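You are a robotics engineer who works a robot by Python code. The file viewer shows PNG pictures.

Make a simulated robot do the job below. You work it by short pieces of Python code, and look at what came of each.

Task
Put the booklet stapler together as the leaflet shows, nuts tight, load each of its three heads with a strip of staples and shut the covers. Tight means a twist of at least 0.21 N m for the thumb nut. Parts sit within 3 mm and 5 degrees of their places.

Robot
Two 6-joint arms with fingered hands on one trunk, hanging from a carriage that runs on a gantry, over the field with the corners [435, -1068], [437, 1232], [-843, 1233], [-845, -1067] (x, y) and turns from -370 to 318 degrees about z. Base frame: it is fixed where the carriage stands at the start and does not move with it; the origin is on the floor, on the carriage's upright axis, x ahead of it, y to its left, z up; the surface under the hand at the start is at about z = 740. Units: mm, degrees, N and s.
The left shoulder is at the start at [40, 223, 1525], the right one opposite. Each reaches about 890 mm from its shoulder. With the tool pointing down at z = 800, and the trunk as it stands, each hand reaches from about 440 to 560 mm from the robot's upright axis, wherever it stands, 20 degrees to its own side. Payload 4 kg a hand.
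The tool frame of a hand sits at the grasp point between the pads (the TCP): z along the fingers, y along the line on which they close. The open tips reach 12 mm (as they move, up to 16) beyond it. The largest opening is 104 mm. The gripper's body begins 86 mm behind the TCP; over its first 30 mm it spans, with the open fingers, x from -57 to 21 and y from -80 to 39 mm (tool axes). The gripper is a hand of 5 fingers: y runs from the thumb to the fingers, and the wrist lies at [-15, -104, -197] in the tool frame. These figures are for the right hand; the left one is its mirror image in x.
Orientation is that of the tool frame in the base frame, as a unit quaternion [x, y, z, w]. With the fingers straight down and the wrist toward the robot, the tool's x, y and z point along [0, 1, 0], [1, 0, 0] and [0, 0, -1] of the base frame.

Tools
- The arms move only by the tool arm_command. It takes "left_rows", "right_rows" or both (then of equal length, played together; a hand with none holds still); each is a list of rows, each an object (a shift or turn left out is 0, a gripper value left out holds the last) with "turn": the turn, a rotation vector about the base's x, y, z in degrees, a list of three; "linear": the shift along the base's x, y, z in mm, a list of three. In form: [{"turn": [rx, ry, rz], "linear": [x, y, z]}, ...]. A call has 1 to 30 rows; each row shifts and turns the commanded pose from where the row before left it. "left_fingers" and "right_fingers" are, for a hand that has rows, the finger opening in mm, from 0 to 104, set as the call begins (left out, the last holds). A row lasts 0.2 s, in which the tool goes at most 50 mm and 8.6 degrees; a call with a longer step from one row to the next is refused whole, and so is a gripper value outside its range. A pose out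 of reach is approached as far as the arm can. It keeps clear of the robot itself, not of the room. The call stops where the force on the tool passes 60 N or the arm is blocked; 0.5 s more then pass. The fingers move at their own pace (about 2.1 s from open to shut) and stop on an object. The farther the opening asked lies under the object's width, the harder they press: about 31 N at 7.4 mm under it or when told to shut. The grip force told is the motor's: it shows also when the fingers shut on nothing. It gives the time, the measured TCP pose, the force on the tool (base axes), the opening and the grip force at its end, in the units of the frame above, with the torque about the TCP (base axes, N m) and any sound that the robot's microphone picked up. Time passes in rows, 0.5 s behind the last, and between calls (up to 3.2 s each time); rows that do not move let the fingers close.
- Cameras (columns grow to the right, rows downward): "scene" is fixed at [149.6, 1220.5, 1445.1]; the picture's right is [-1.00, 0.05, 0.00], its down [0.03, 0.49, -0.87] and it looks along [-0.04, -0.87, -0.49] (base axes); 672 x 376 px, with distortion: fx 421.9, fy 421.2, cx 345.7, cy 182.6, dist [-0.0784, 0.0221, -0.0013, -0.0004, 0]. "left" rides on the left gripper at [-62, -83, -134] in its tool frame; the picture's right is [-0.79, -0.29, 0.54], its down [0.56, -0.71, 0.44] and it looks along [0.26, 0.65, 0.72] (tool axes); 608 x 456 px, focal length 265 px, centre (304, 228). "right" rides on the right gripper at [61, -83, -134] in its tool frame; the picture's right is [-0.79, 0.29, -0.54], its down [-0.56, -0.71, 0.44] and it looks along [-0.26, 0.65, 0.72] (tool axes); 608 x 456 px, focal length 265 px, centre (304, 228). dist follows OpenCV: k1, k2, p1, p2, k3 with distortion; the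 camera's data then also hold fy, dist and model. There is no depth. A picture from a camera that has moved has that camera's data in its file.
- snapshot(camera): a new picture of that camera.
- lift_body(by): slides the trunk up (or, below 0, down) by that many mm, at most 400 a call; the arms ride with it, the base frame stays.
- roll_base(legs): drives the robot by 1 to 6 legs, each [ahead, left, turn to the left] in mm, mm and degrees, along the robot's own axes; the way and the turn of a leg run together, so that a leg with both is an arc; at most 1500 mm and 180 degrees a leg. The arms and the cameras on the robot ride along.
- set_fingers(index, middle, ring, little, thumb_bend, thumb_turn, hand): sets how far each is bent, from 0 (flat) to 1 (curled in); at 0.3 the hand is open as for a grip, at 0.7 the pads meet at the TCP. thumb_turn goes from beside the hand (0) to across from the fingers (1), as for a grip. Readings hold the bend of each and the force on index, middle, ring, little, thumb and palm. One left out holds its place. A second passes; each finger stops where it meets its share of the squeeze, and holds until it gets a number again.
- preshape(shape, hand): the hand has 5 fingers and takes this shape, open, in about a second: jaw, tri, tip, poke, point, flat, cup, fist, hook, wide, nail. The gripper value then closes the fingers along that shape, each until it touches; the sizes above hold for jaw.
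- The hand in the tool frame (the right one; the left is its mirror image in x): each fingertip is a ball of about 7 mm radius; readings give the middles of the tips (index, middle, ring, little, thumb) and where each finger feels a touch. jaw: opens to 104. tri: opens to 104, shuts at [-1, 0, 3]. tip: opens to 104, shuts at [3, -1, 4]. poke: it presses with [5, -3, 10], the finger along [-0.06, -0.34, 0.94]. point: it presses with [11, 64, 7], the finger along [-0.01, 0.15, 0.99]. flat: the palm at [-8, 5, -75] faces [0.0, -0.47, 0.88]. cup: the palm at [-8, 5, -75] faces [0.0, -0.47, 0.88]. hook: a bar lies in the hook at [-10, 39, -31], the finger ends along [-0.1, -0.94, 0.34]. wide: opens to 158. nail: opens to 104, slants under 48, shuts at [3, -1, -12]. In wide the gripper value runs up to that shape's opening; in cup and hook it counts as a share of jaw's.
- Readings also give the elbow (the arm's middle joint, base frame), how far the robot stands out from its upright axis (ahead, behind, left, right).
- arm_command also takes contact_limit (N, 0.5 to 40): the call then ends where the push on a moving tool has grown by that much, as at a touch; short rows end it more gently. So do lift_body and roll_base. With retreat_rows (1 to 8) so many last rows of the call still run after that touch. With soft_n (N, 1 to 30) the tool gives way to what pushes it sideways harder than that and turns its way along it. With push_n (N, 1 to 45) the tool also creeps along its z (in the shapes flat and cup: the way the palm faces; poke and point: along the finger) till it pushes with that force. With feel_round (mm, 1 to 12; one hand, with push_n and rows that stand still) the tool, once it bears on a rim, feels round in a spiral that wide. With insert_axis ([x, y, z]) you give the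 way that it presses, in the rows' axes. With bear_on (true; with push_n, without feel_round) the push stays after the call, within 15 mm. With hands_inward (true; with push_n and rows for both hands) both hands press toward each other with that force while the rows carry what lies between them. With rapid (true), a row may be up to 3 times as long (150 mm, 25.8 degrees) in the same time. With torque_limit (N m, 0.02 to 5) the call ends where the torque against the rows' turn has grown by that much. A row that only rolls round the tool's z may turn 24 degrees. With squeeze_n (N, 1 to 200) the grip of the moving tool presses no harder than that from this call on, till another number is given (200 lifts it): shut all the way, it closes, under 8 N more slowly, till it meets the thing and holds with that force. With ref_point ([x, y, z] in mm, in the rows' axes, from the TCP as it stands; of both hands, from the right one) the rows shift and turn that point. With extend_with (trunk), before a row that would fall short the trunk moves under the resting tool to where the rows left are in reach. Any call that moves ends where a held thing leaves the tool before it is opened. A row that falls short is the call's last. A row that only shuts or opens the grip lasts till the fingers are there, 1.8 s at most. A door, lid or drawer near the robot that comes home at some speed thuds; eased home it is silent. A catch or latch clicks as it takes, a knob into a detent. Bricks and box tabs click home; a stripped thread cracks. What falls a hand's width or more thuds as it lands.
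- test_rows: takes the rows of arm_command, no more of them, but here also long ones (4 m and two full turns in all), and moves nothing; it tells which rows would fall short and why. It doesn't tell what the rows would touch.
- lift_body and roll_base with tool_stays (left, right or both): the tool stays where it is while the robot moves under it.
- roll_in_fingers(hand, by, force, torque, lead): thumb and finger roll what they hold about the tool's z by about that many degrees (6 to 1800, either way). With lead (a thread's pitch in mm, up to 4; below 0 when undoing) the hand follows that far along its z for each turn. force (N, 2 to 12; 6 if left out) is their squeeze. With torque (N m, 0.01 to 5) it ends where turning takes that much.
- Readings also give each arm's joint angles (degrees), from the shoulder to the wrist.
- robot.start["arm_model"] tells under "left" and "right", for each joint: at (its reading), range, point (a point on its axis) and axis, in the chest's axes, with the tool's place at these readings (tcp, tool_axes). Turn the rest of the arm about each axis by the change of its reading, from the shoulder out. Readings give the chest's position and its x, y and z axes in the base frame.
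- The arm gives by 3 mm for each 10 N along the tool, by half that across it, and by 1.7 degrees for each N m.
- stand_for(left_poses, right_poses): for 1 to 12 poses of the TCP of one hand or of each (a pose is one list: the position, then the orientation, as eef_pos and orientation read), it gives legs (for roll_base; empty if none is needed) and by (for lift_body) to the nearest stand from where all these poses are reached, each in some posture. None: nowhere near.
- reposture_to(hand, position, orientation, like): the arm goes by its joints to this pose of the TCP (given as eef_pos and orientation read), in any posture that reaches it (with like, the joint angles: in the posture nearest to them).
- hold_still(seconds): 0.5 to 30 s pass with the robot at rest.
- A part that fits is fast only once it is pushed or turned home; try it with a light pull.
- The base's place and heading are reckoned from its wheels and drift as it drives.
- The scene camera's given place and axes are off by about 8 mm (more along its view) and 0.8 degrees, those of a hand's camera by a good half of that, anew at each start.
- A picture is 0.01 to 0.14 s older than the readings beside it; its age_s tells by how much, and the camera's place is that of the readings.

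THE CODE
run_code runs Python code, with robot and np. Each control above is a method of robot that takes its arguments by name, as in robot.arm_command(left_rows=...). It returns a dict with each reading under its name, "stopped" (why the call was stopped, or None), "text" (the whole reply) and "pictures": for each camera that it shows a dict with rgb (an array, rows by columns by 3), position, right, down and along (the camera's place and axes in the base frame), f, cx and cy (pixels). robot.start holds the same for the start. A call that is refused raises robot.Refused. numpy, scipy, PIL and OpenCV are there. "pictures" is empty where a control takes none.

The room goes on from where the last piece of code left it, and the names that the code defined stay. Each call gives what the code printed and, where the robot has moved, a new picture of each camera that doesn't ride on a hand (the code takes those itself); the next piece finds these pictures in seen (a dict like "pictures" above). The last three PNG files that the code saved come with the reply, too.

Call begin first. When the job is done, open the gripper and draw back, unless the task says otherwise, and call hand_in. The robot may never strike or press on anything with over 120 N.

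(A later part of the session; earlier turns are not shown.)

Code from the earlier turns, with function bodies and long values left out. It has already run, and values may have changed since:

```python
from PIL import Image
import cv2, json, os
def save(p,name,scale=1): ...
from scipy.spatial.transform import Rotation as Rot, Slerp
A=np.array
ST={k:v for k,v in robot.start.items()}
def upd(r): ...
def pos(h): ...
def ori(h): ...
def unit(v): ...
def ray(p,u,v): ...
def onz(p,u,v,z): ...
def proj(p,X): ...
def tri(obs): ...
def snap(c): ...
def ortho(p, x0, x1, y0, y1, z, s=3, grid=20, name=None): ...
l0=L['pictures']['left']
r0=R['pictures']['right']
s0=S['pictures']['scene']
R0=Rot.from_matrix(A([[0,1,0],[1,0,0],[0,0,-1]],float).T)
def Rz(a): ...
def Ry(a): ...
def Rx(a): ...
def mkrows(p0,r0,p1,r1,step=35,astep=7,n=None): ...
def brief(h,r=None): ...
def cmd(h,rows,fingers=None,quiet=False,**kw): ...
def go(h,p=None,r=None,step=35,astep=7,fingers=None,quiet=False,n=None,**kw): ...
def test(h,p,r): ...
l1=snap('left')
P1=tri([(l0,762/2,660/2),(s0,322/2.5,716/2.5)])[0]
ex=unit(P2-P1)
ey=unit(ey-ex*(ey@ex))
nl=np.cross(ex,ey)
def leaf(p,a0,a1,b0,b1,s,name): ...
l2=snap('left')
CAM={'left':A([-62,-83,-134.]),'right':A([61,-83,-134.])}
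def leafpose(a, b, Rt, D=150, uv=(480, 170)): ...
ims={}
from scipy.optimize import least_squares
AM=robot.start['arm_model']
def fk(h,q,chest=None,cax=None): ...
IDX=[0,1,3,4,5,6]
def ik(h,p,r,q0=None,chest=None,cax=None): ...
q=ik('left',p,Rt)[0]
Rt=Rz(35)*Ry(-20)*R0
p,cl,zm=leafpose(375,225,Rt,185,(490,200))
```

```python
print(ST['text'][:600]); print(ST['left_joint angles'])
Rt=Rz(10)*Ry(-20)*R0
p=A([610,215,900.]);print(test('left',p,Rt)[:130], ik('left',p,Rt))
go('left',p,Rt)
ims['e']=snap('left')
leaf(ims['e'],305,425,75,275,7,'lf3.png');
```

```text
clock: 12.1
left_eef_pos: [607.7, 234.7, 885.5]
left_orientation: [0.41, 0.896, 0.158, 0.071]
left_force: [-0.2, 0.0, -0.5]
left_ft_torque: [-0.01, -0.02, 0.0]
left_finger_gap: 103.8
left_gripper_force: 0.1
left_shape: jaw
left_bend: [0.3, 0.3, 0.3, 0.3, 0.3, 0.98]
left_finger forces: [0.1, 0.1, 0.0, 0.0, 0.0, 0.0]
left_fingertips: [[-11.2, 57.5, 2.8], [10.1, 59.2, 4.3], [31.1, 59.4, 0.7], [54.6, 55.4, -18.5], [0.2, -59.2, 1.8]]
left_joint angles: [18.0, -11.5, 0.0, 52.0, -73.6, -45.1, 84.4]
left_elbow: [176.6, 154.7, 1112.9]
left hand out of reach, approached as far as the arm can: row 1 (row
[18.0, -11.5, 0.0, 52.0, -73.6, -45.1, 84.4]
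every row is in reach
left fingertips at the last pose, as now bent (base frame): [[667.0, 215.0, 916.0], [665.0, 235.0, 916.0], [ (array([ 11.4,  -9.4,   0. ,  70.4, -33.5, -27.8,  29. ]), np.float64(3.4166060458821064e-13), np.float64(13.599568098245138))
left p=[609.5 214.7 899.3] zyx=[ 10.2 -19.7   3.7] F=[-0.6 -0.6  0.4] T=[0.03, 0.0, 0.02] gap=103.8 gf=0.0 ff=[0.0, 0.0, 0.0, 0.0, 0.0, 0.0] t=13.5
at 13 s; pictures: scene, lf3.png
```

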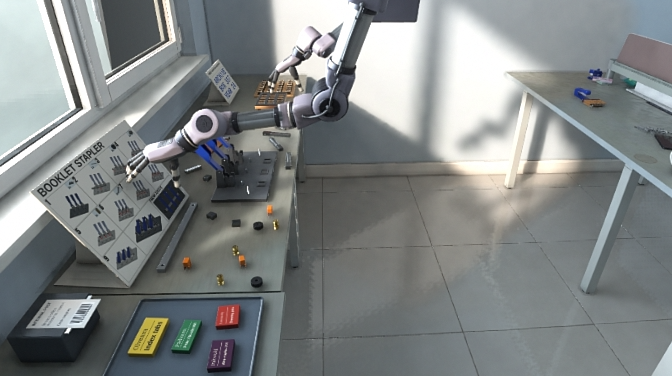

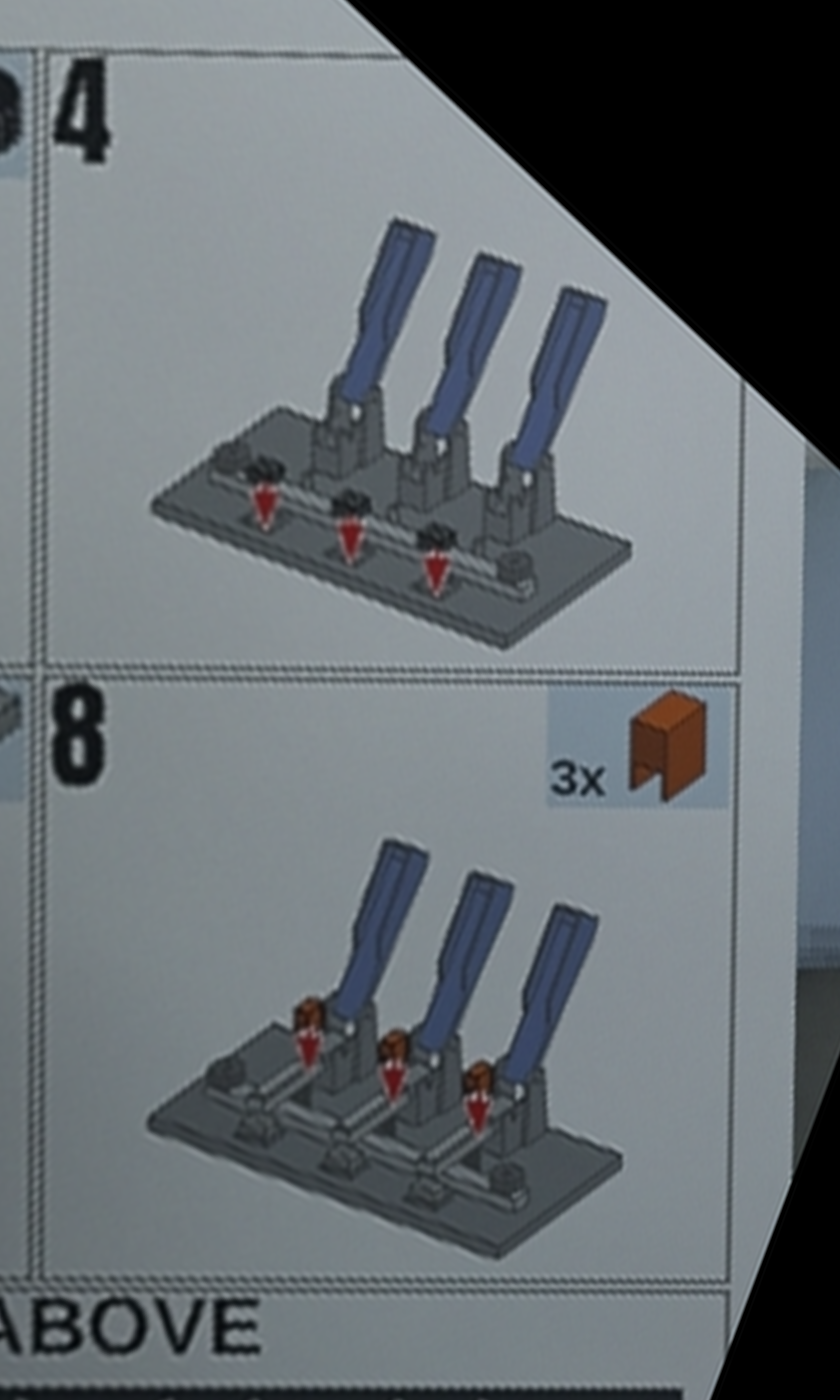

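```python
go('left',[480,330,920],R0)
def shape(h,s):
    r=upd(robot.preshape(shape=s,hand=h)); return r
Z=[{}]
def fing(h,g,n=1,**kw):
    return cmd(h,[{'linear':[0,0,0]}]*n,fingers=g,**kw)
LV=[]
LV.append(snap('left'))
for s in['tri','tip','nail']:
    r=shape('left',s);print(s,r['left_finger_gap'],r['left_fingertips'],r['left_bend'])
    for g in (48,30,20,12,0):
        r=fing('left',g,quiet=True);print('  ',g,r['left_finger_gap'],r['left_fingertips'])
        if g==20: save(snap('left'),s+'.png',1.5)
    fing('left',30,quiet=True)
```

```text
left p=[481.8 332.4 919.4] zyx=[ 0.3  0.2 -0.4] F=[ 0.1 -0.1 -0.5] T=[0.03, -0.06, -0.02] gap=103.8 gf=0.0 ff=[0.0, 0.0, 0.0, 0.1, 0.0, 0.0] t=15.0
tri 103.9 [[-11.2, 57.5, 2.8], [10.1, 59.2, 4.3], [26.9, -8.2, -51.3], [42.2, -10.8, -55.3], [0.2, -59.2, 1.8]] [0.3, 0.3, 0.93, 0.93, 0.3, 0.98]
   48 47.9 [[-8.5, 31.5, 4.2], [9.9, 31.1, 3.9], [26.9, -6.6, -54.9], [41.5, -10.0, -62.5], [0.2, -32.3, 3.4]]
   30 29.4 [[-7.8, 21.5, 3.6], [10.4, 21.0, 2.9], [26.2, -6.9, -55.3], [41.5, -10.0, -62.5], [-0.8, -21.0, 2.8]]
   20 17.8 [[-6.7, 16.7, 4.1], [10.4, 17.1, 3.8], [26.3, -6.3, -55.8], [41.9, -10.1, -61.4], [0.1, -16.6, 2.3]]
   12 12.7 [[-6.6, 12.5, 2.8], [10.4, 10.9, 3.5], [26.3, -6.3, -55.8], [41.4, -9.7, -62.6], [-0.9, -10.7, 1.8]]
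   0 0.1 [[-5.3, 5.2, 4.5], [10.3, -1.4, 2.0], [25.6, -7.5, -57.8], [41.7, -9.6, -64.1], [-0.2, -3.3, 2.3]]
tip 92.8 [[-11.7, 57.1, 3.2], [9.6, -3.4, -42.1], [25.8, -7.2, -55.1], [41.4, -10.2, -61.7], [-0.1, -58.9, 2.2]] [0.32, 0.9, 0.95, 0.96, 0.35, 0.98]
   48 47.5 [[-7.9, 30.3, 3.1], [10.6, -4.5, -48.5], [25.8, -7.2, -55.1], [41.4, -10.2, -61.7], [0.6, -31.9, 2.8]]
   30 31.3 [[-7.4, 21.1, 4.4], [9.7, -4.0, -46.0], [25.8, -7.2, -55.1], [41.4, -10.2, -61.7], [0.6, -23.6, 2.6]]
   20 20.2 [[-6.9, 14.3, 4.2], [9.7, -4.0, -46.0], [25.8, -7.2, -55.1], [41.4, -10.2, -61.7], [0.9, -17.4, 2.7]]
   12 9.7 [[-7.2, 12.3, 3.5], [9.7, -4.0, -46.0], [25.8, -7.2, -55.1], [41.4, -10.2, -61.7], [0.1, -13.0, 2.7]]
   0 0.0 [[-5.7, 3.9, 4.3], [9.7, -4.0, -46.0], [25.8, -7.7, -56.3], [42.1, -8.6, -61.9], [0.6, -3.9, 3.2]]
nail 98.5 [[-10.9, 58.0, 3.3], [9.7, -4.0, -46.0], [25.1, -7.2, -55.6], [41.7, -10.0, -60.9], [0.4, -59.2, 2.3]] [0.31, 0.93, 0.95, 0.96, 0.34, 0.98]
   48 48.4 [[-9.3, 30.1, -11.8], [9.7, -4.0, -46.0], [25.6, -6.9, -56.2], [41.7, -10.0, -60.9], [-0.6, -30.9, -11.6]]
   30 29.9 [[-8.1, 20.7, -12.0], [9.7, -4.0, -46.0], [26.3, -7.4, -55.0], [42.0, -9.8, -61.3], [0.0, -23.3, -12.1]]
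   20 20.2 [[-6.6, 15.9, -11.8], [9.7, -4.0, -46.0], [25.8, -7.9, -55.1], [41.3, -10.1, -61.8], [-1.3, -18.2, -13.6]]
   12 11.7 [[-6.7, 12.7, -11.2], [9.7, -4.0, -46.0], [25.7, -7.8, -54.8], [41.3, -10.1, -61.8], [-0.4, -13.9, -13.1]]
   0 0.2 [[-6.6, 3.1, -11.9], [10.3, -4.6, -48.9], [26.0, -6.7, -56.8], [42.0, -9.9, -62.7], [0.0, -6.6, -13.2]]
at 40 s; pictures: scene, tri.png, tip.png, nail.png
```

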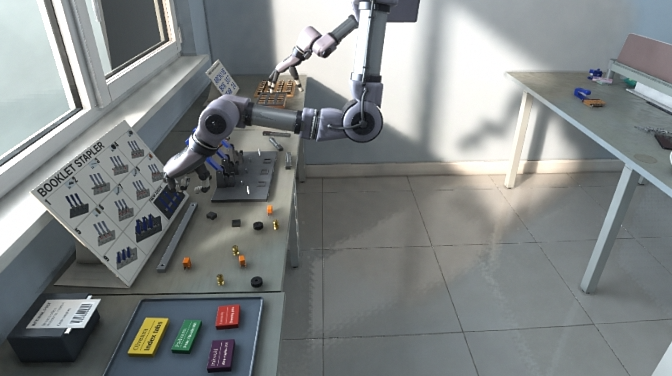

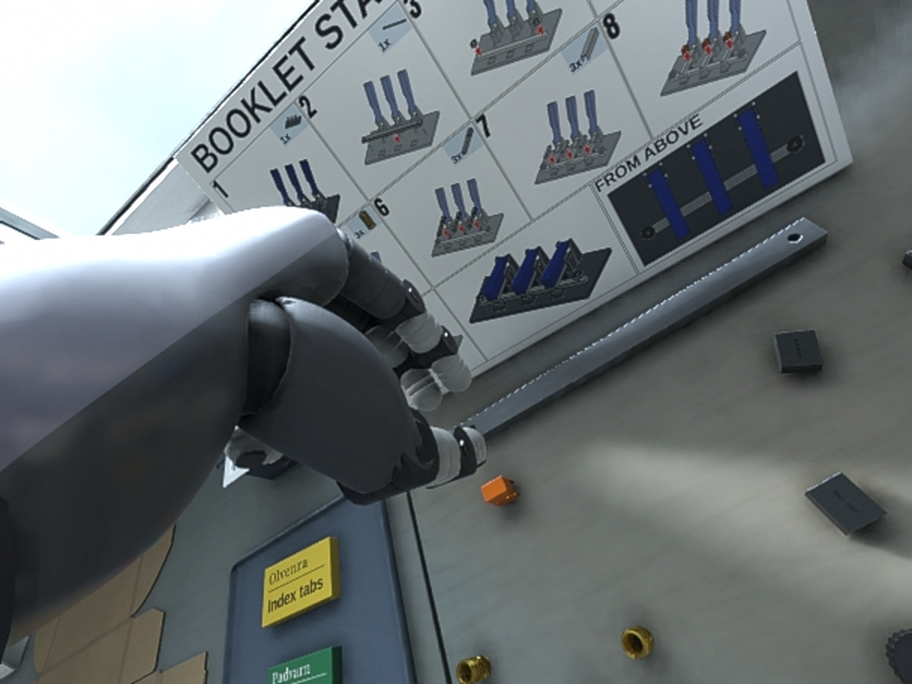

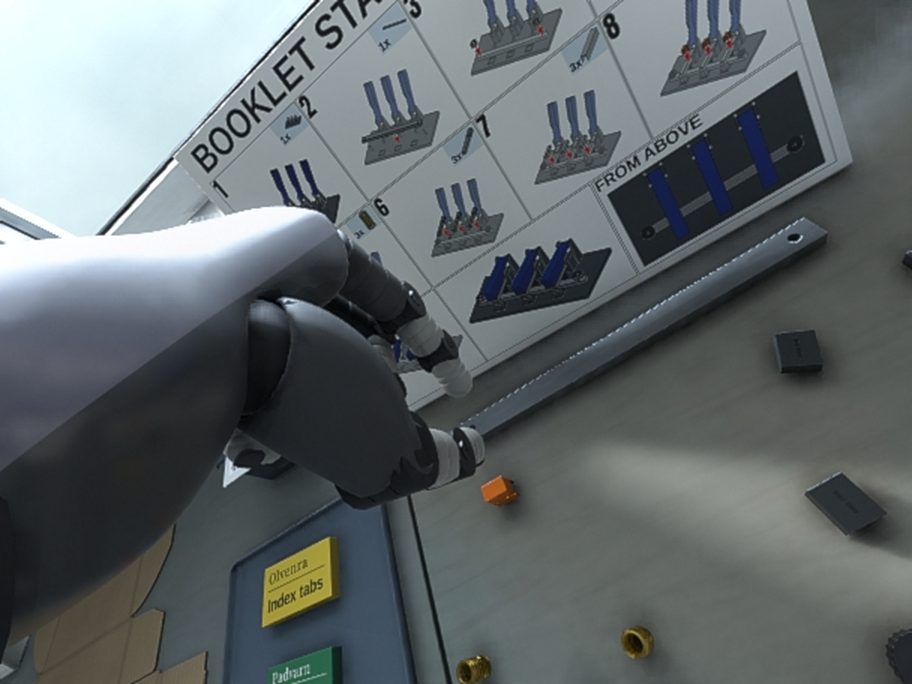

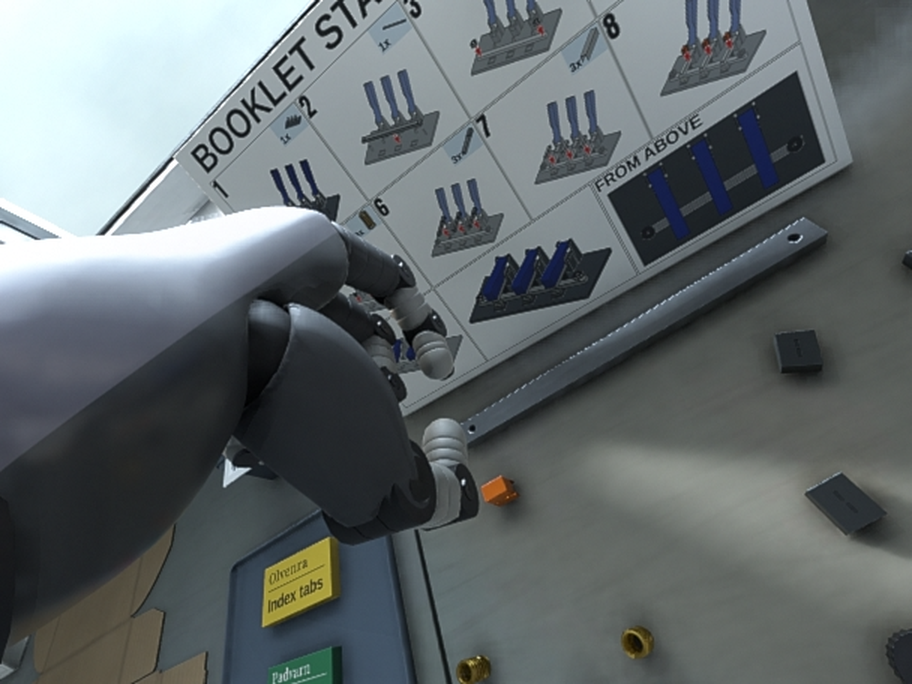

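```python
def reach(h,p,r,chest):
    best=(None,1e9,0)
    seeds=[[10,20,0,70,0,-50,0],[20,10,0,50,-70,-50,90],[20,30,0,70,70,-50,-90],[-10,40,0,100,0,-40,0]]
    for s in seeds:
        q,e,m=ik(h,A(p,float),r,s,chest,np.eye(3))
        if e<1 and q[5]<0: return q,e,m
        if e<best[1]: best=(q,e,m)
    return best
PL=[('barpick',(570,260,765),0),('barplace',(405,-70,780),0),('nut1',(327,445,760),0),('nutR',(405,-215,790),-30),('anvR',(368,-160,775),-20),('sprR',(435,-160,800),-30),('spr3',(300,225,770),0),('pushR',(450,-160,810),-90),('pushL',(450,20,810),-90),('push3',(326,145,770),-60),('mag1',(290,-180,765),0)]
PR=[('magL',(430,20,800),90),('magR',(430,-160,800),90),('magR-',(430,-160,800),-90),('mag1',(290,-180,765),0),('mag1b',(290,-180,765),180),('mag2',(350,-340,765),25),('mag3',(360,-445,765),80),('str1',(630,-125,760),130),('str1b',(630,-125,760),-50),('str2',(585,-405,760),90),('str3',(350,-520,760),30),('anv3',(565,-57,760),0),('nutR',(405,-215,790),0)]
for chest in[(0,-70,1425),(0,-130,1425),(-80,-130,1425),(0,-130,1350),(-80,-130,1300)]:
    print(chest)
    for h,PP in(('left',PL),('right',PR)):
        s=''
        for n,p,y in PP:
            q,e,m=reach(h,p,Rz(y)*R0,chest); s+=f"{n}:{'X%.0f'%e if e>1 else '%.0f'%m} "
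        print('  ',h,s)
```

```text
(0, -70, 1425)
   left barpick:29 barplace:X37 nut1:49 nutR:X30 anvR:X28 sprR:X23 spr3:27 pushR:8 pushL:14 push3:29 mag1:X53 
   right magL:7 magR:14 magR-:1 mag1:X8 mag1b:2 mag2:30 mag3:38 str1:X106 str1b:X52 str2:X64 str3:55 anv3:X10 nutR:5 
(0, -130, 1425)
   left barpick:31 barplace:X23 nut1:55 nutR:X20 anvR:X20 sprR:X13 spr3:37 pushR:1 pushL:21 push3:39 mag1:X32 
   right magL:3 magR:7 magR-:X22 mag1:X22 mag1b:X17 mag2:21 mag3:39 str1:X114 str1b:X76 str2:X55 str3:49 anv3:X30 nutR:X12 
(-80, -130, 1425)
   left barpick:X42 barplace:0 nut1:45 nutR:X18 anvR:X21 sprR:X10 spr3:35 pushR:X7 pushL:21 push3:36 mag1:X46 
   right magL:X33 magR:10 magR-:X17 mag1:X24 mag1b:X2 mag2:21 mag3:39 str1:X161 str1b:X123 str2:X99 str3:45 anv3:X77 nutR:2 
(0, -130, 1350)
   left barpick:37 barplace:X47 nut1:42 nutR:X32 anvR:X30 sprR:X23 spr3:34 pushR:10 pushL:17 push3:37 mag1:X50 
   right magL:X4 magR:3 magR-:X101 mag1:X46 mag1b:X44 mag2:20 mag3:33 str1:X84 str1b:X45 str2:X24 str3:44 anv3:X36 nutR:X36 
(-80, -130, 1300)
   left barpick:35 barplace:X42 nut1:54 nutR:X38 anvR:X39 sprR:X26 spr3:32 pushR:0 pushL:16 push3:37 mag1:X62 
   right magL:2 magR:6 magR-:X83 mag1:X48 mag1b:X43 mag2:20 mag3:25 str1:X113 str1b:X66 str2:X50 str3:46 anv3:X34 nutR:X30
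at 40 s; pictures: none, as the robot has not moved
```

```python
shape('left','tip');fing('left',20,quiet=True)
def okpath(h,p,r):
    t=robot.test_rows(**{h+'_rows':mkrows(pos(h),ori(h),p,r,n=10)})['text']
    return t.startswith('every row'),t
def gos(h,p,r,**kw):
    ok,t=okpath(h,A(p,float),r)
    if not ok: print('SKIP',p,t[:260]); return None
    return go(h,p,r,**kw)
def settle(t=0.5): return upd(robot.hold_still(seconds=t))
views=[((540,330,900),Rz(-30)*Ry(-15)),((560,300,920),Rz(-45)*Ry(-10)),((540,380,880),Rz(-15)*Ry(-35)),((520,330,900),Rz(0)*Rx(25)*Ry(-10)),((540,330,900),Rz(-10)*Rx(-20)*Ry(-10)),((500,350,880),Rz(25)*Ry(-10)),
((430,430,870),Rz(0)*Ry(10)),((370,470,860),Rz(0)*Ry(15)),((370,400,860),Rz(-25)*Ry(10)),((350,300,860),Rz(0)*Ry(10)),((340,230,860),Rz(-30)*Ry(10)),((450,260,860),Rz(0)*Ry(0))]
for p,r in views:
    res=gos('left',p,r*R0)
    if res is None: continue
    settle(); LV.append(snap('left'))
def sheet(ps,name,cols=3,s=1):
    ims_=[p['rgb'] if isinstance(p,dict) else np.asarray(p) for p in ps]
    h=max(i.shape[0] for i in ims_);w=max(i.shape[1] for i in ims_)
    rows=(len(ims_)+cols-1)//cols; o=np.zeros((rows*h,cols*w,3),np.uint8)
    for k,i in enumerate(ims_): o[k//cols*h:k//cols*h+i.shape[0],k%cols*w:k%cols*w+i.shape[1]]=i
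    im=Image.fromarray(o)
    if s!=1: im=im.resize((int(im.width*s),int(im.height*s)),Image.LANCZOS)
    im.save(name)
sheet(LV[1:],'sh.png')
```

```text
left p=[539.  330.8 900.5] zyx=[-30.9 -13.1  -7.4] F=[-0.7  0.3  0.4] T=[0.02, 0.0, 0.02] gap=21.7 gf=0.2 ff=[0.1, 0.0, 0.0, 0.0, 0.1, 0.1] t=44.9
left p=[558.8 299.1 921. ] zyx=[-45.5  -7.3  -7.2] F=[ 0.2  0.2 -0.2] T=[0.01, 0.0, 0.03] gap=21.7 gf=0.1 ff=[0.0, 0.1, 0.1, 0.0, 0.0, 0.0] t=46.4
left p=[539.5 380.1 879.5] zyx=[-17.9 -33.6 -10.3] F=[ 0.2  0.6 -0.1] T=[0.02, 0.0, 0.01] gap=21.7 gf=0.0 ff=[0.0, 0.0, 0.1, 0.0, 0.0, 0.1] t=48.5
left p=[520.1 330.9 898.7] zyx=[-0.1 -9.9 24.7] F=[-0.5 -1.2 -0.2] T=[0.0, -0.02, 0.0] gap=21.7 gf=0.1 ff=[0.1, 0.0, 0.1, 0.1, 0.0, 0.1] t=50.6
left p=[540.6 328.3 900.4] zyx=[ -9.7  -6.7 -21.3] F=[ 0.6 -0.8  0.6] T=[0.01, 0.06, 0.0] gap=21.7 gf=0.0 ff=[0.0, 0.1, 0.0, 0.1, 0.1, 0.0] t=53.0
left p=[500.6 349.9 880.4] zyx=[25.4 -9.   4.4] F=[ 0.8 -0.1  0.5] T=[0.0, -0.03, -0.01] gap=21.7 gf=0.0 ff=[0.0, 0.0, 0.0, 0.0, 0.0, 0.0] t=55.1
left p=[428.8 428.8 870.3] zyx=[ 0.2 10.  -0.3] F=[-0.5 -0.3  0.6] T=[0.0, -0.01, 0.0] gap=21.7 gf=0.1 ff=[0.0, 0.0, 0.0, 0.1, 0.0, 0.0] t=57.0
left p=[370.7 470.4 860.9] zyx=[-0.2 14.8  0.2] F=[-0.4 -1.3 -0.2] T=[0.03, -0.01, 0.0] gap=21.7 gf=0.0 ff=[0.1, 0.0, 0.0, 0.0, 0.0, 0.1] t=58.5
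left p=[369.5 399.5 859.2] zyx=[-25.5   9.3   4.3] F=[-0.3  0.3 -0.1] T=[-0.01, -0.02, -0.03] gap=21.7 gf=0.1 ff=[0.1, 0.0, 0.1, 0.0, 0.0, 0.0] t=60.2
left p=[350.4 300.5 859.2] zyx=[ 0.2 10.1  0.5] F=[ 0.4 -0.4 -1. ] T=[0.01, 0.0, -0.01] gap=21.7 gf=0.1 ff=[0.0, 0.0, 0.0, 0.1, 0.0, 0.1] t=61.9
left p=[342.8 229.  858.9] zyx=[-30.2   8.5   5.1] F=[0.3 0.2 0.4] T=[0.01, 0.0, -0.03] gap=21.7 gf=0.2 ff=[0.0, 0.0, 0.0, 0.0, 0.0, 0.0] t=63.8
left p=[448.8 258.4 861.7] zyx=[-0.2  0.3 -0.3] F=[-0.7 -1.4  0.5] T=[-0.03, 0.0, 0.02] gap=21.7 gf=0.1 ff=[0.0, 0.0, 0.0, 0.0, 0.0, 0.1] t=65.7
at 66 s; pictures: scene, sh.png
```

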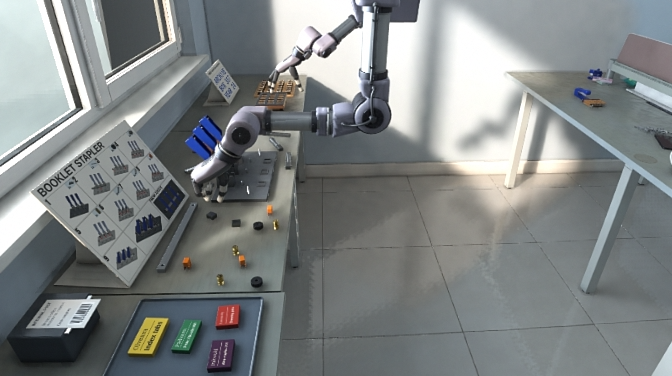

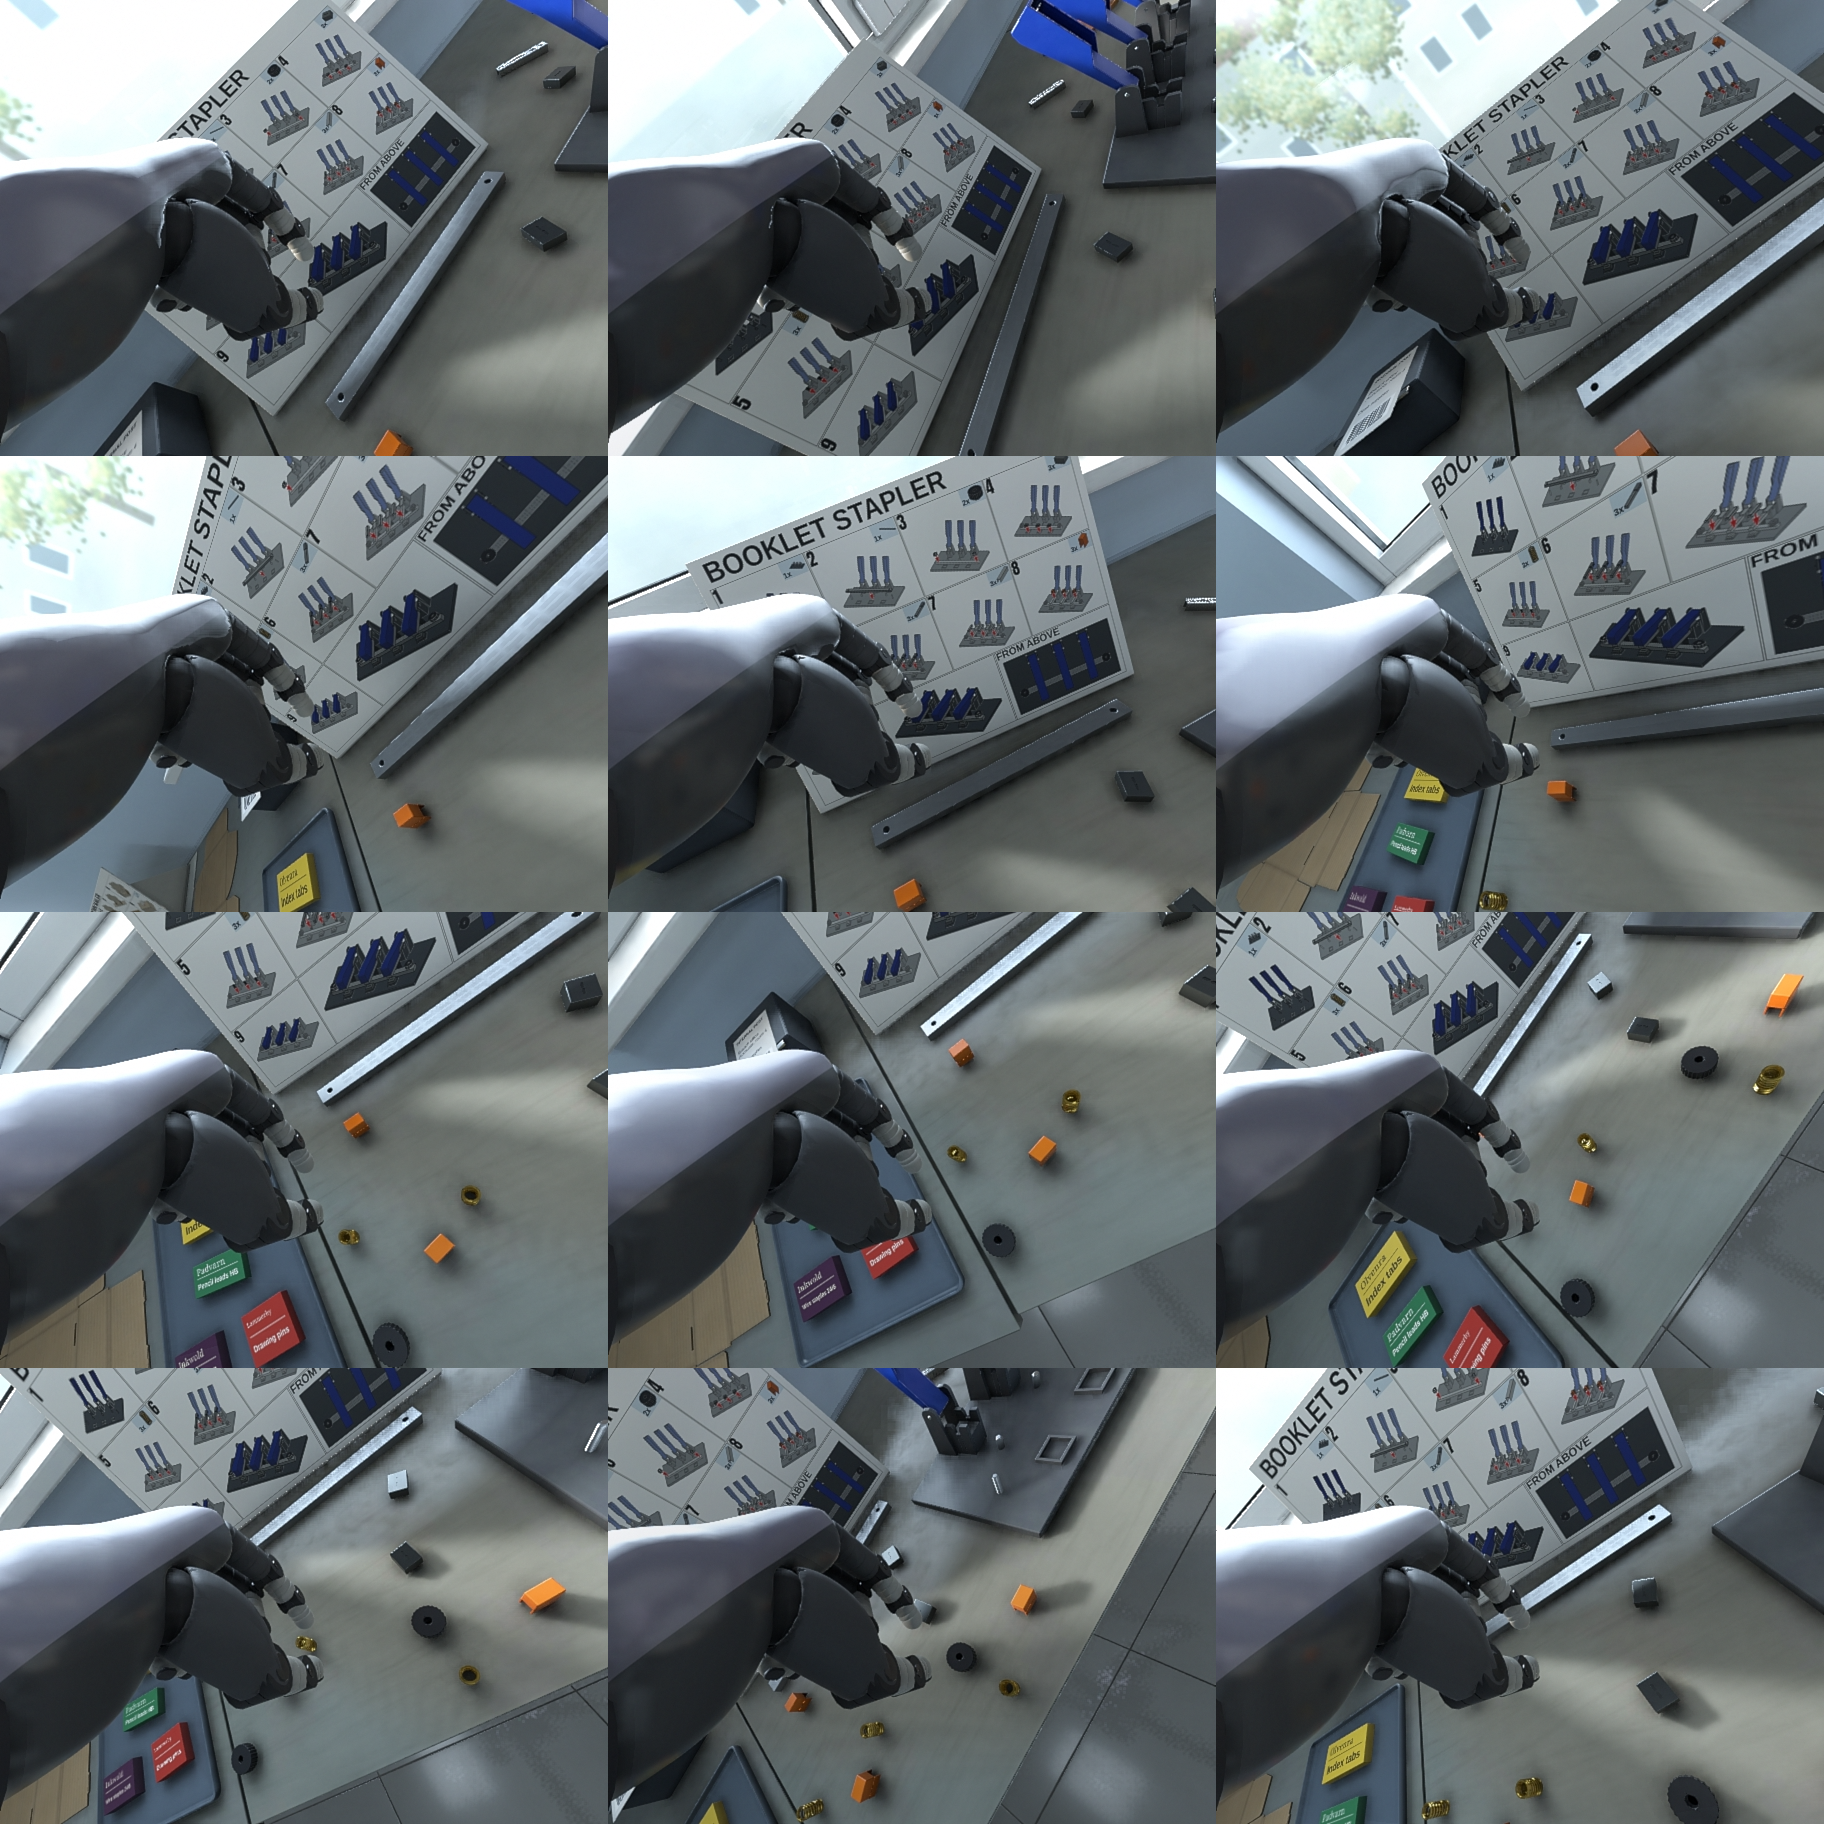

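```python
from scipy.sparse import lil_matrix
def rect(p,O,e1,e2,a0,a1,b0,b1,s):
    W=int((a1-a0)*s);H=int((b1-b0)*s)
    aa,bb=np.meshgrid(a0+np.arange(W)/s,b1-np.arange(H)/s)
    X=O+aa[...,None]*e1+bb[...,None]*e2
    uv=proj(p,X).astype(np.float32)
    g=cv2.cvtColor(p['rgb'],cv2.COLOR_RGB2GRAY).astype(np.float32)
    im=cv2.remap(g,uv[...,0],uv[...,1],cv2.INTER_CUBIC)
    ok=(uv[...,0]>3)&(uv[...,0]<g.shape[1]-4)&(uv[...,1]>3)&(uv[...,1]<g.shape[0]-4)&(((X-p['position'])@p['along'])>0)
    return cv2.GaussianBlur(im,(0,0),1.0),ok
def subpk(c):
    _,mx,_,(x,y)=cv2.minMaxLoc(c)
    if x in(0,c.shape[1]-1) or y in(0,c.shape[0]-1): return None
    dx=.5*(c[y,x-1]-c[y,x+1])/(c[y,x-1]-2*c[y,x]+c[y,x+1]-1e-9); dy=.5*(c[y-1,x]-c[y+1,x])/(c[y-1,x]-2*c[y,x]+c[y+1,x]-1e-9)
    return x+dx,y+dy,mx
def planetracks(V,refs,O,e1,e2,a0,a1,b0,b1,s=1.5,hw=16,sr=16,thr=.85,nf=70,mind=22,maskf=None):
    RI=[rect(p,O,e1,e2,a0,a1,b0,b1,s) for p in V]; tr=[]; used=np.ones(RI[0][0].shape,np.uint8)
    toX=lambda x,y:O+(a0+x/s)*e1+(b1-y/s)*e2
    for ri in refs:
        im,ok=RI[ri]; m=cv2.erode(ok.astype(np.uint8),np.ones((2*hw+3,2*hw+3)),borderValue=0)*used
        b=hw+sr+1; m[:b]=0;m[-b:]=0;m[:,:b]=0;m[:,-b:]=0
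        fs=cv2.goodFeaturesToTrack(im,nf,0.02,mind,mask=m,blockSize=11)
        if fs is None: continue
        for x,y in fs[:,0].astype(int):
            T=im[y-hw:y+hw+1,x-hw:x+hw+1]; ob=[]
            for k,(j,okj) in enumerate(RI):
                if k==ri: ob.append((k,*proj(V[k],toX(x,y))));continue
                c=cv2.matchTemplate(j[y-hw-sr:y+hw+sr+1,x-hw-sr:x+hw+sr+1],T,cv2.TM_CCOEFF_NORMED); pk=subpk(c)
                if pk is None or pk[2]<thr: continue
                xx,yy=x-sr+pk[0],y-sr+pk[1]
                if not okj[int(yy)-hw:int(yy)+hw+1,int(xx)-hw:int(xx)+hw+1].all(): continue
                ob.append((k,*proj(V[k],toX(xx,yy))))
            if len(ob)>=4: tr.append((toX(x,y),ob)); cv2.circle(used,(int(x),int(y)),mind//2,0,-1)
    return tr
def Cm(p): return np.stack([p['right'],p['down'],p['along']],1)
def applycal(p,c):
    q=dict(p); C=Cm(p); q['position']=p['position']+C@c[:3]; C2=C@Rot.from_rotvec(np.radians(c[3:6])).as_matrix()
    q['right'],q['down'],q['along']=C2.T
    if len(c)>6: q['f']=p['f']*(1+c[6]/100)
    return q
def BA(V,tr,sp=.5,sr=.1,spx=.4,fsig=0.001):
    nv=len(V);npt=len(tr)
    vi=A([o[0] for t in tr for o in t[1]]);pi=A([i for i,t in enumerate(tr) for o in t[1]]);uv=A([o[1:] for t in tr for o in t[1]])
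    C=A([Cm(p) for p in V]);Pp=A([p['position'] for p in V]);f=V[0]['f']
    def res(x):
        c=x[:7];d=x[7:7+6*nv].reshape(nv,6);X=x[7+6*nv:].reshape(-1,3)
        Pc=Pp+C@c[:3]+d[:,:3];Cc=Rot.from_rotvec(np.radians(d[:,3:])).as_matrix()@C@Rot.from_rotvec(np.radians(c[3:6])).as_matrix()
        y=np.einsum('nij,ni->nj',Cc[vi],X[pi]-Pc[vi])
        e=(f*(1+c[6]/100)*y[:,:2]/y[:,2:]+[304,228]-uv)/spx
        n=np.linalg.norm(e,axis=1,keepdims=True); e=e*np.sqrt(np.log1p(n**2/4)*4)/(n+1e-9)
        return np.r_[e.ravel(),(d/A([sp]*3+[sr]*3)).ravel(),c/A([5,5,5,.7,.7,.7,fsig])]
    x0=np.r_[np.zeros(7+6*nv),A([t[0] for t in tr]).ravel()]
    no=len(vi);J=lil_matrix((2*no+6*nv+7,len(x0)),dtype=int)
    for k in range(no):
        J[2*k:2*k+2,:7]=1;J[2*k:2*k+2,7+6*vi[k]:13+6*vi[k]]=1;J[2*k:2*k+2,7+6*nv+3*pi[k]:10+6*nv+3*pi[k]]=1
    for k in range(6*nv):J[2*no+k,7+k]=1
    for k in range(7):J[2*no+6*nv+k,k]=1
    from scipy.optimize._numdiff import approx_derivative,group_columns
    from scipy.sparse.linalg import spsolve
    import scipy.sparse as sps
    J=J.tocsr();g=group_columns(J);x=x0
    for it in range(25):
        r=res(x);Jm=approx_derivative(res,x,method='2-point',abs_step=1e-5,sparsity=(J,g))
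        H=(Jm.T@Jm+1e-3*sps.eye(len(x))).tocsc();dx=spsolve(H,-Jm.T@r);a=1
        while a>.01 and (res(x+a*dx)**2).sum()>(r**2).sum(): a/=2
        x=x+a*dx
        if np.abs(a*dx[:7]).max()<1e-3: break
    r=res(x);cov=np.linalg.inv(H.toarray())
    d=x[7:7+6*nv].reshape(nv,6)
    print('obs',no,'med px',np.median(np.linalg.norm(r[:2*no].reshape(-1,2),axis=1))*spx,'cal',np.round(x[:7],2).tolist(),'sd',np.round(np.sqrt(np.diag(cov)[:7]),2).tolist())
    print('view rms',np.round(np.sqrt((d**2).mean(0)),2).tolist(),np.bincount(vi,minlength=nv))
    return x[:7],d,x[7+6*nv:].reshape(-1,3)
VL=LV+[l0,l1,l2]+[ims[k] for k in 'abcde']
tr=planetracks(VL,[5,0,13,1],P1,ex,ey,-10,430,-10,310)
print(len(tr))
calL,d,X=BA(VL,tr)
_=BA(VL,tr,fsig=1)
print(np.round(d,2).tolist())
```

```text
230
obs 2328 med px 0.07407981814822426 cal [2.14, 4.46, -0.69, -0.04, 0.16, -0.09, -0.0] sd [0.4, 0.42, 0.4, 0.05, 0.06, 0.05, 0.0]
view rms [0.46, 0.36, 0.44, 0.07, 0.06, 0.07] [156 151 127 190 124 184 102  46  17  79  66  74 128 174 188 149  71  23  49  97 133]
obs 2328 med px 0.07425739328857875 cal [2.13, 4.5, -0.52, -0.04, 0.16, -0.09, -0.06] sd [0.4, 0.43, 0.45, 0.05, 0.06, 0.05, 0.08]
view rms [0.46, 0.35, 0.44, 0.07, 0.06, 0.07] [156 151 127 190 124 184 102  46  17  79  66  74 128 174 188 149  71  23  49  97 133]
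[[0.1, -0.5, 1.32, 0.07, -0.17, -0.15], [-0.29, 0.26, -0.18, -0.0, 0.07, -0.0], [0.46, -0.05, -0.23, 0.04, 0.0, -0.05], [-0.34, 0.42, 0.61, -0.04, -0.05, 0.02], [1.24, 0.2, -0.08, -0.04, 0.0, 0.02], [0.07, 0.15, -0.17, 0.03, 0.06, -0.02], [-0.12, 0.41, -0.37, 0.04, 0.01, 0.09], [0.54, 0.09, -0.16, 0.06, -0.04, 0.0], [-0.16, -0.52, 0.04, -0.09, 0.01, -0.11], [0.19, 0.33, 0.21, 0.01, -0.05, 0.06], [-1.01, -0.69, 0.04, 0.01, 0.06, -0.12], [0.1, 0.05, -0.41, -0.05, 0.11, 0.03], [0.15, 0.15, -0.22, 0.03, 0.01, 0.03], [-0.27, -0.51, -0.88, -0.0, 0.02, 0.08], [-0.68, 0.3, 0.19, 0.08, 0.01, 0.09], [0.29, -0.39, 0.28, -0.2, -0.08, 0.09], [0.48, 0.21, 0.26, 0.02, -0.03, 0.01], [-0.3, 0.27, -0.61, -0.03, 0.02, 0.01], [-0.15, -0.41, 0.04, -0.05, -0.02, -0.06], [0.13, -0.23, 0.31, 0.01, 0.01, -0.05], [-0.42, 0.44, -0.0, 0.1, 0.01, -0.03]]
at 66 s; pictures: none, as the robot has not moved
```

```python
CAL={'left':calL,'right':np.zeros(7)}
def csnap(h):
    p=snap(h); q=applycal(p,CAL[h]); q['raw']=p; q['base']=list(ST['robot x, y, heading']); return q
go('left',[420,330,940],R0)
shape('right','tip');fing('right',20,quiet=True)
RV=[]
views=[((400,-480,900),Rz(0)*Ry(5)),((400,-600,900),Rz(-20)*Ry(0)),((380,-720,910),Rz(0)*Ry(0)),((400,-700,900),Rz(30)*Ry(-15)),((380,-680,900),Rz(-30)*Rx(-15)),((380,-700,900),Rz(0)*Rx(20)*Ry(10)),((380,-620,900),Rz(55)*Ry(0)),((400,-680,900),Rz(-10)*Ry(-25)),((350,-700,900),Rz(10)*Rx(-20)),
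((400,-450,880),Rz(40)*Ry(0)),((520,-420,880),Rz(20)*Ry(0)),((380,-320,880),Rz(30)*Ry(0)),((330,-260,870),Rz(20)*Ry(0)),((400,-230,880),Rz(60)*Ry(0))]
for p,r in views:
    res=gos('right',p,r*R0)
    if res is None: continue
    settle(); RV.append(snap('right'))
sheet(RV,'sh.png')
```

```text
left p=[418.2 331.6 941.1] zyx=[ 0.2 -0.1 -0.1] F=[-0.6 -1.5 -0.1] T=[-0.01, -0.01, 0.0] gap=21.7 gf=0.0 ff=[0.0, 0.1, 0.0, 0.0, 0.1, 0.1] t=67.5
right p=[ 399.8 -482.5  901.3] zyx=[0.1 5.2 0.2] F=[ 0.7  0.9 -0.1] T=[0.02, 0.02, -0.02] gap=19.9 gf=0.1 ff=[0.1, 0.0, 0.0, 0.0, 0.1, 0.0] t=72.0
right p=[ 401.1 -598.3  899.3] zyx=[-20.1   0.2  -0.1] F=[-0.6 -0.1  0.2] T=[-0.01, 0.0, -0.01] gap=19.9 gf=0.1 ff=[0.0, 0.0, 0.0, 0.0, 0.0, 0.1] t=73.9
right p=[ 379.2 -719.3  911.2] zyx=[-0.2 -0.2  0.2] F=[-0.1  0.1 -0.4] T=[-0.01, 0.02, -0.01] gap=19.9 gf=0.1 ff=[0.0, 0.0, 0.1, 0.0, 0.0, 0.0] t=75.6
SKIP (400, -700, 900) right hand would fall short: row 5, 6, 7, 8, 9, 10 (row 5: the arm is stretched; short by 3.0 mm and 3.0 degrees; the last pose is in reach with the trunk moved by -100.0 mm; with extend_with the robot looks for a place from which the rows are in reach)
right 
right p=[ 380.6 -681.1  899.5] zyx=[-29.2   7.3 -13.2] F=[ 0.2 -0.4 -0.7] T=[0.01, -0.04, -0.03] gap=19.9 gf=0.1 ff=[0.1, 0.1, 0.1, 0.1, 0.0, 0.1] t=77.5
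SKIP (380, -700, 900) right hand would fall short: row 9, 10 (row 9: the arm is stretched; short by 2.0 mm and 5.0 degrees; the last pose is in reach with the trunk moved by -100.0 mm; with extend_with the robot looks for a place from which the rows are in reach)
right fingertips a
right p=[ 381.5 -617.5  898.6] zyx=[55.1  0.   0.3] F=[ 0.1 -0.3 -0.1] T=[0.01, -0.04, -0.01] gap=19.9 gf=0.1 ff=[0.1, 0.0, 0.0, 0.0, 0.0, 0.0] t=81.0
right p=[ 400.  -681.8  901.3] zyx=[-10.6 -24.6  -4.6] F=[ 0.2  0.2 -0.2] T=[0.02, 0.0, 0.0] gap=19.9 gf=0.1 ff=[0.1, 0.1, 0.1, 0.1, 0.0, 0.0] t=83.9
right p=[ 348.5 -699.9  901.5] zyx=[  9.3  -3.1 -19.9] F=[ 0.5 -0.5 -0.5] T=[-0.01, 0.03, 0.02] gap=19.9 gf=0.1 ff=[0.0, 0.0, 0.0, 0.0, 0.1, 0.0] t=85.8
right p=[ 401.2 -450.1  879.2] zyx=[39.9 -0.2 -0.1] F=[0.7 0.  0. ] T=[0.0, 0.01, 0.0] gap=19.9 gf=0.1 ff=[0.0, 0.0, 0.0, 0.1, 0.0, 0.0] t=88.4
right p=[ 520.2 -421.4  878.8] zyx=[20.1  0.5  0.3] F=[-0.2 -0.2 -0.3] T=[-0.01, 0.03, 0.01] gap=19.9 gf=0.0 ff=[0.0, 0.1, 0.0, 0.0, 0.1, 0.0] t=90.1
right p=[ 379.6 -318.9  879.8] zyx=[29.9 -0.3 -0. ] F=[ 0.3  0.4 -0.7] T=[0.04, 0.02, 0.01] gap=19.9 gf=0.0 ff=[0.0, 0.0, 0.0, 0.0, 0.0, 0.1] t=92.0
right p=[ 330.4 -261.   872.3] zyx=[20.   0.2 -0.3] F=[-0.2  0.   0.1] T=[0.0, 0.02, 0.0] gap=19.9 gf=0.2 ff=[0.1, 0.0, 0.0, 0.0, 0.1, 0.0] t=93.5
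right p=[ 398.1 -230.1  878.3] zyx=[60.5  0.4 -0. ] F=[ 1.2 -0.1 -0.9] T=[0.0, 0.05, -0.04] gap=19.9 gf=0.2 ff=[0.1, 0.0, 0.0, 0.1, 0.0, 0.0] t=95.6
at 96 s; pictures: scene, sh.png
```

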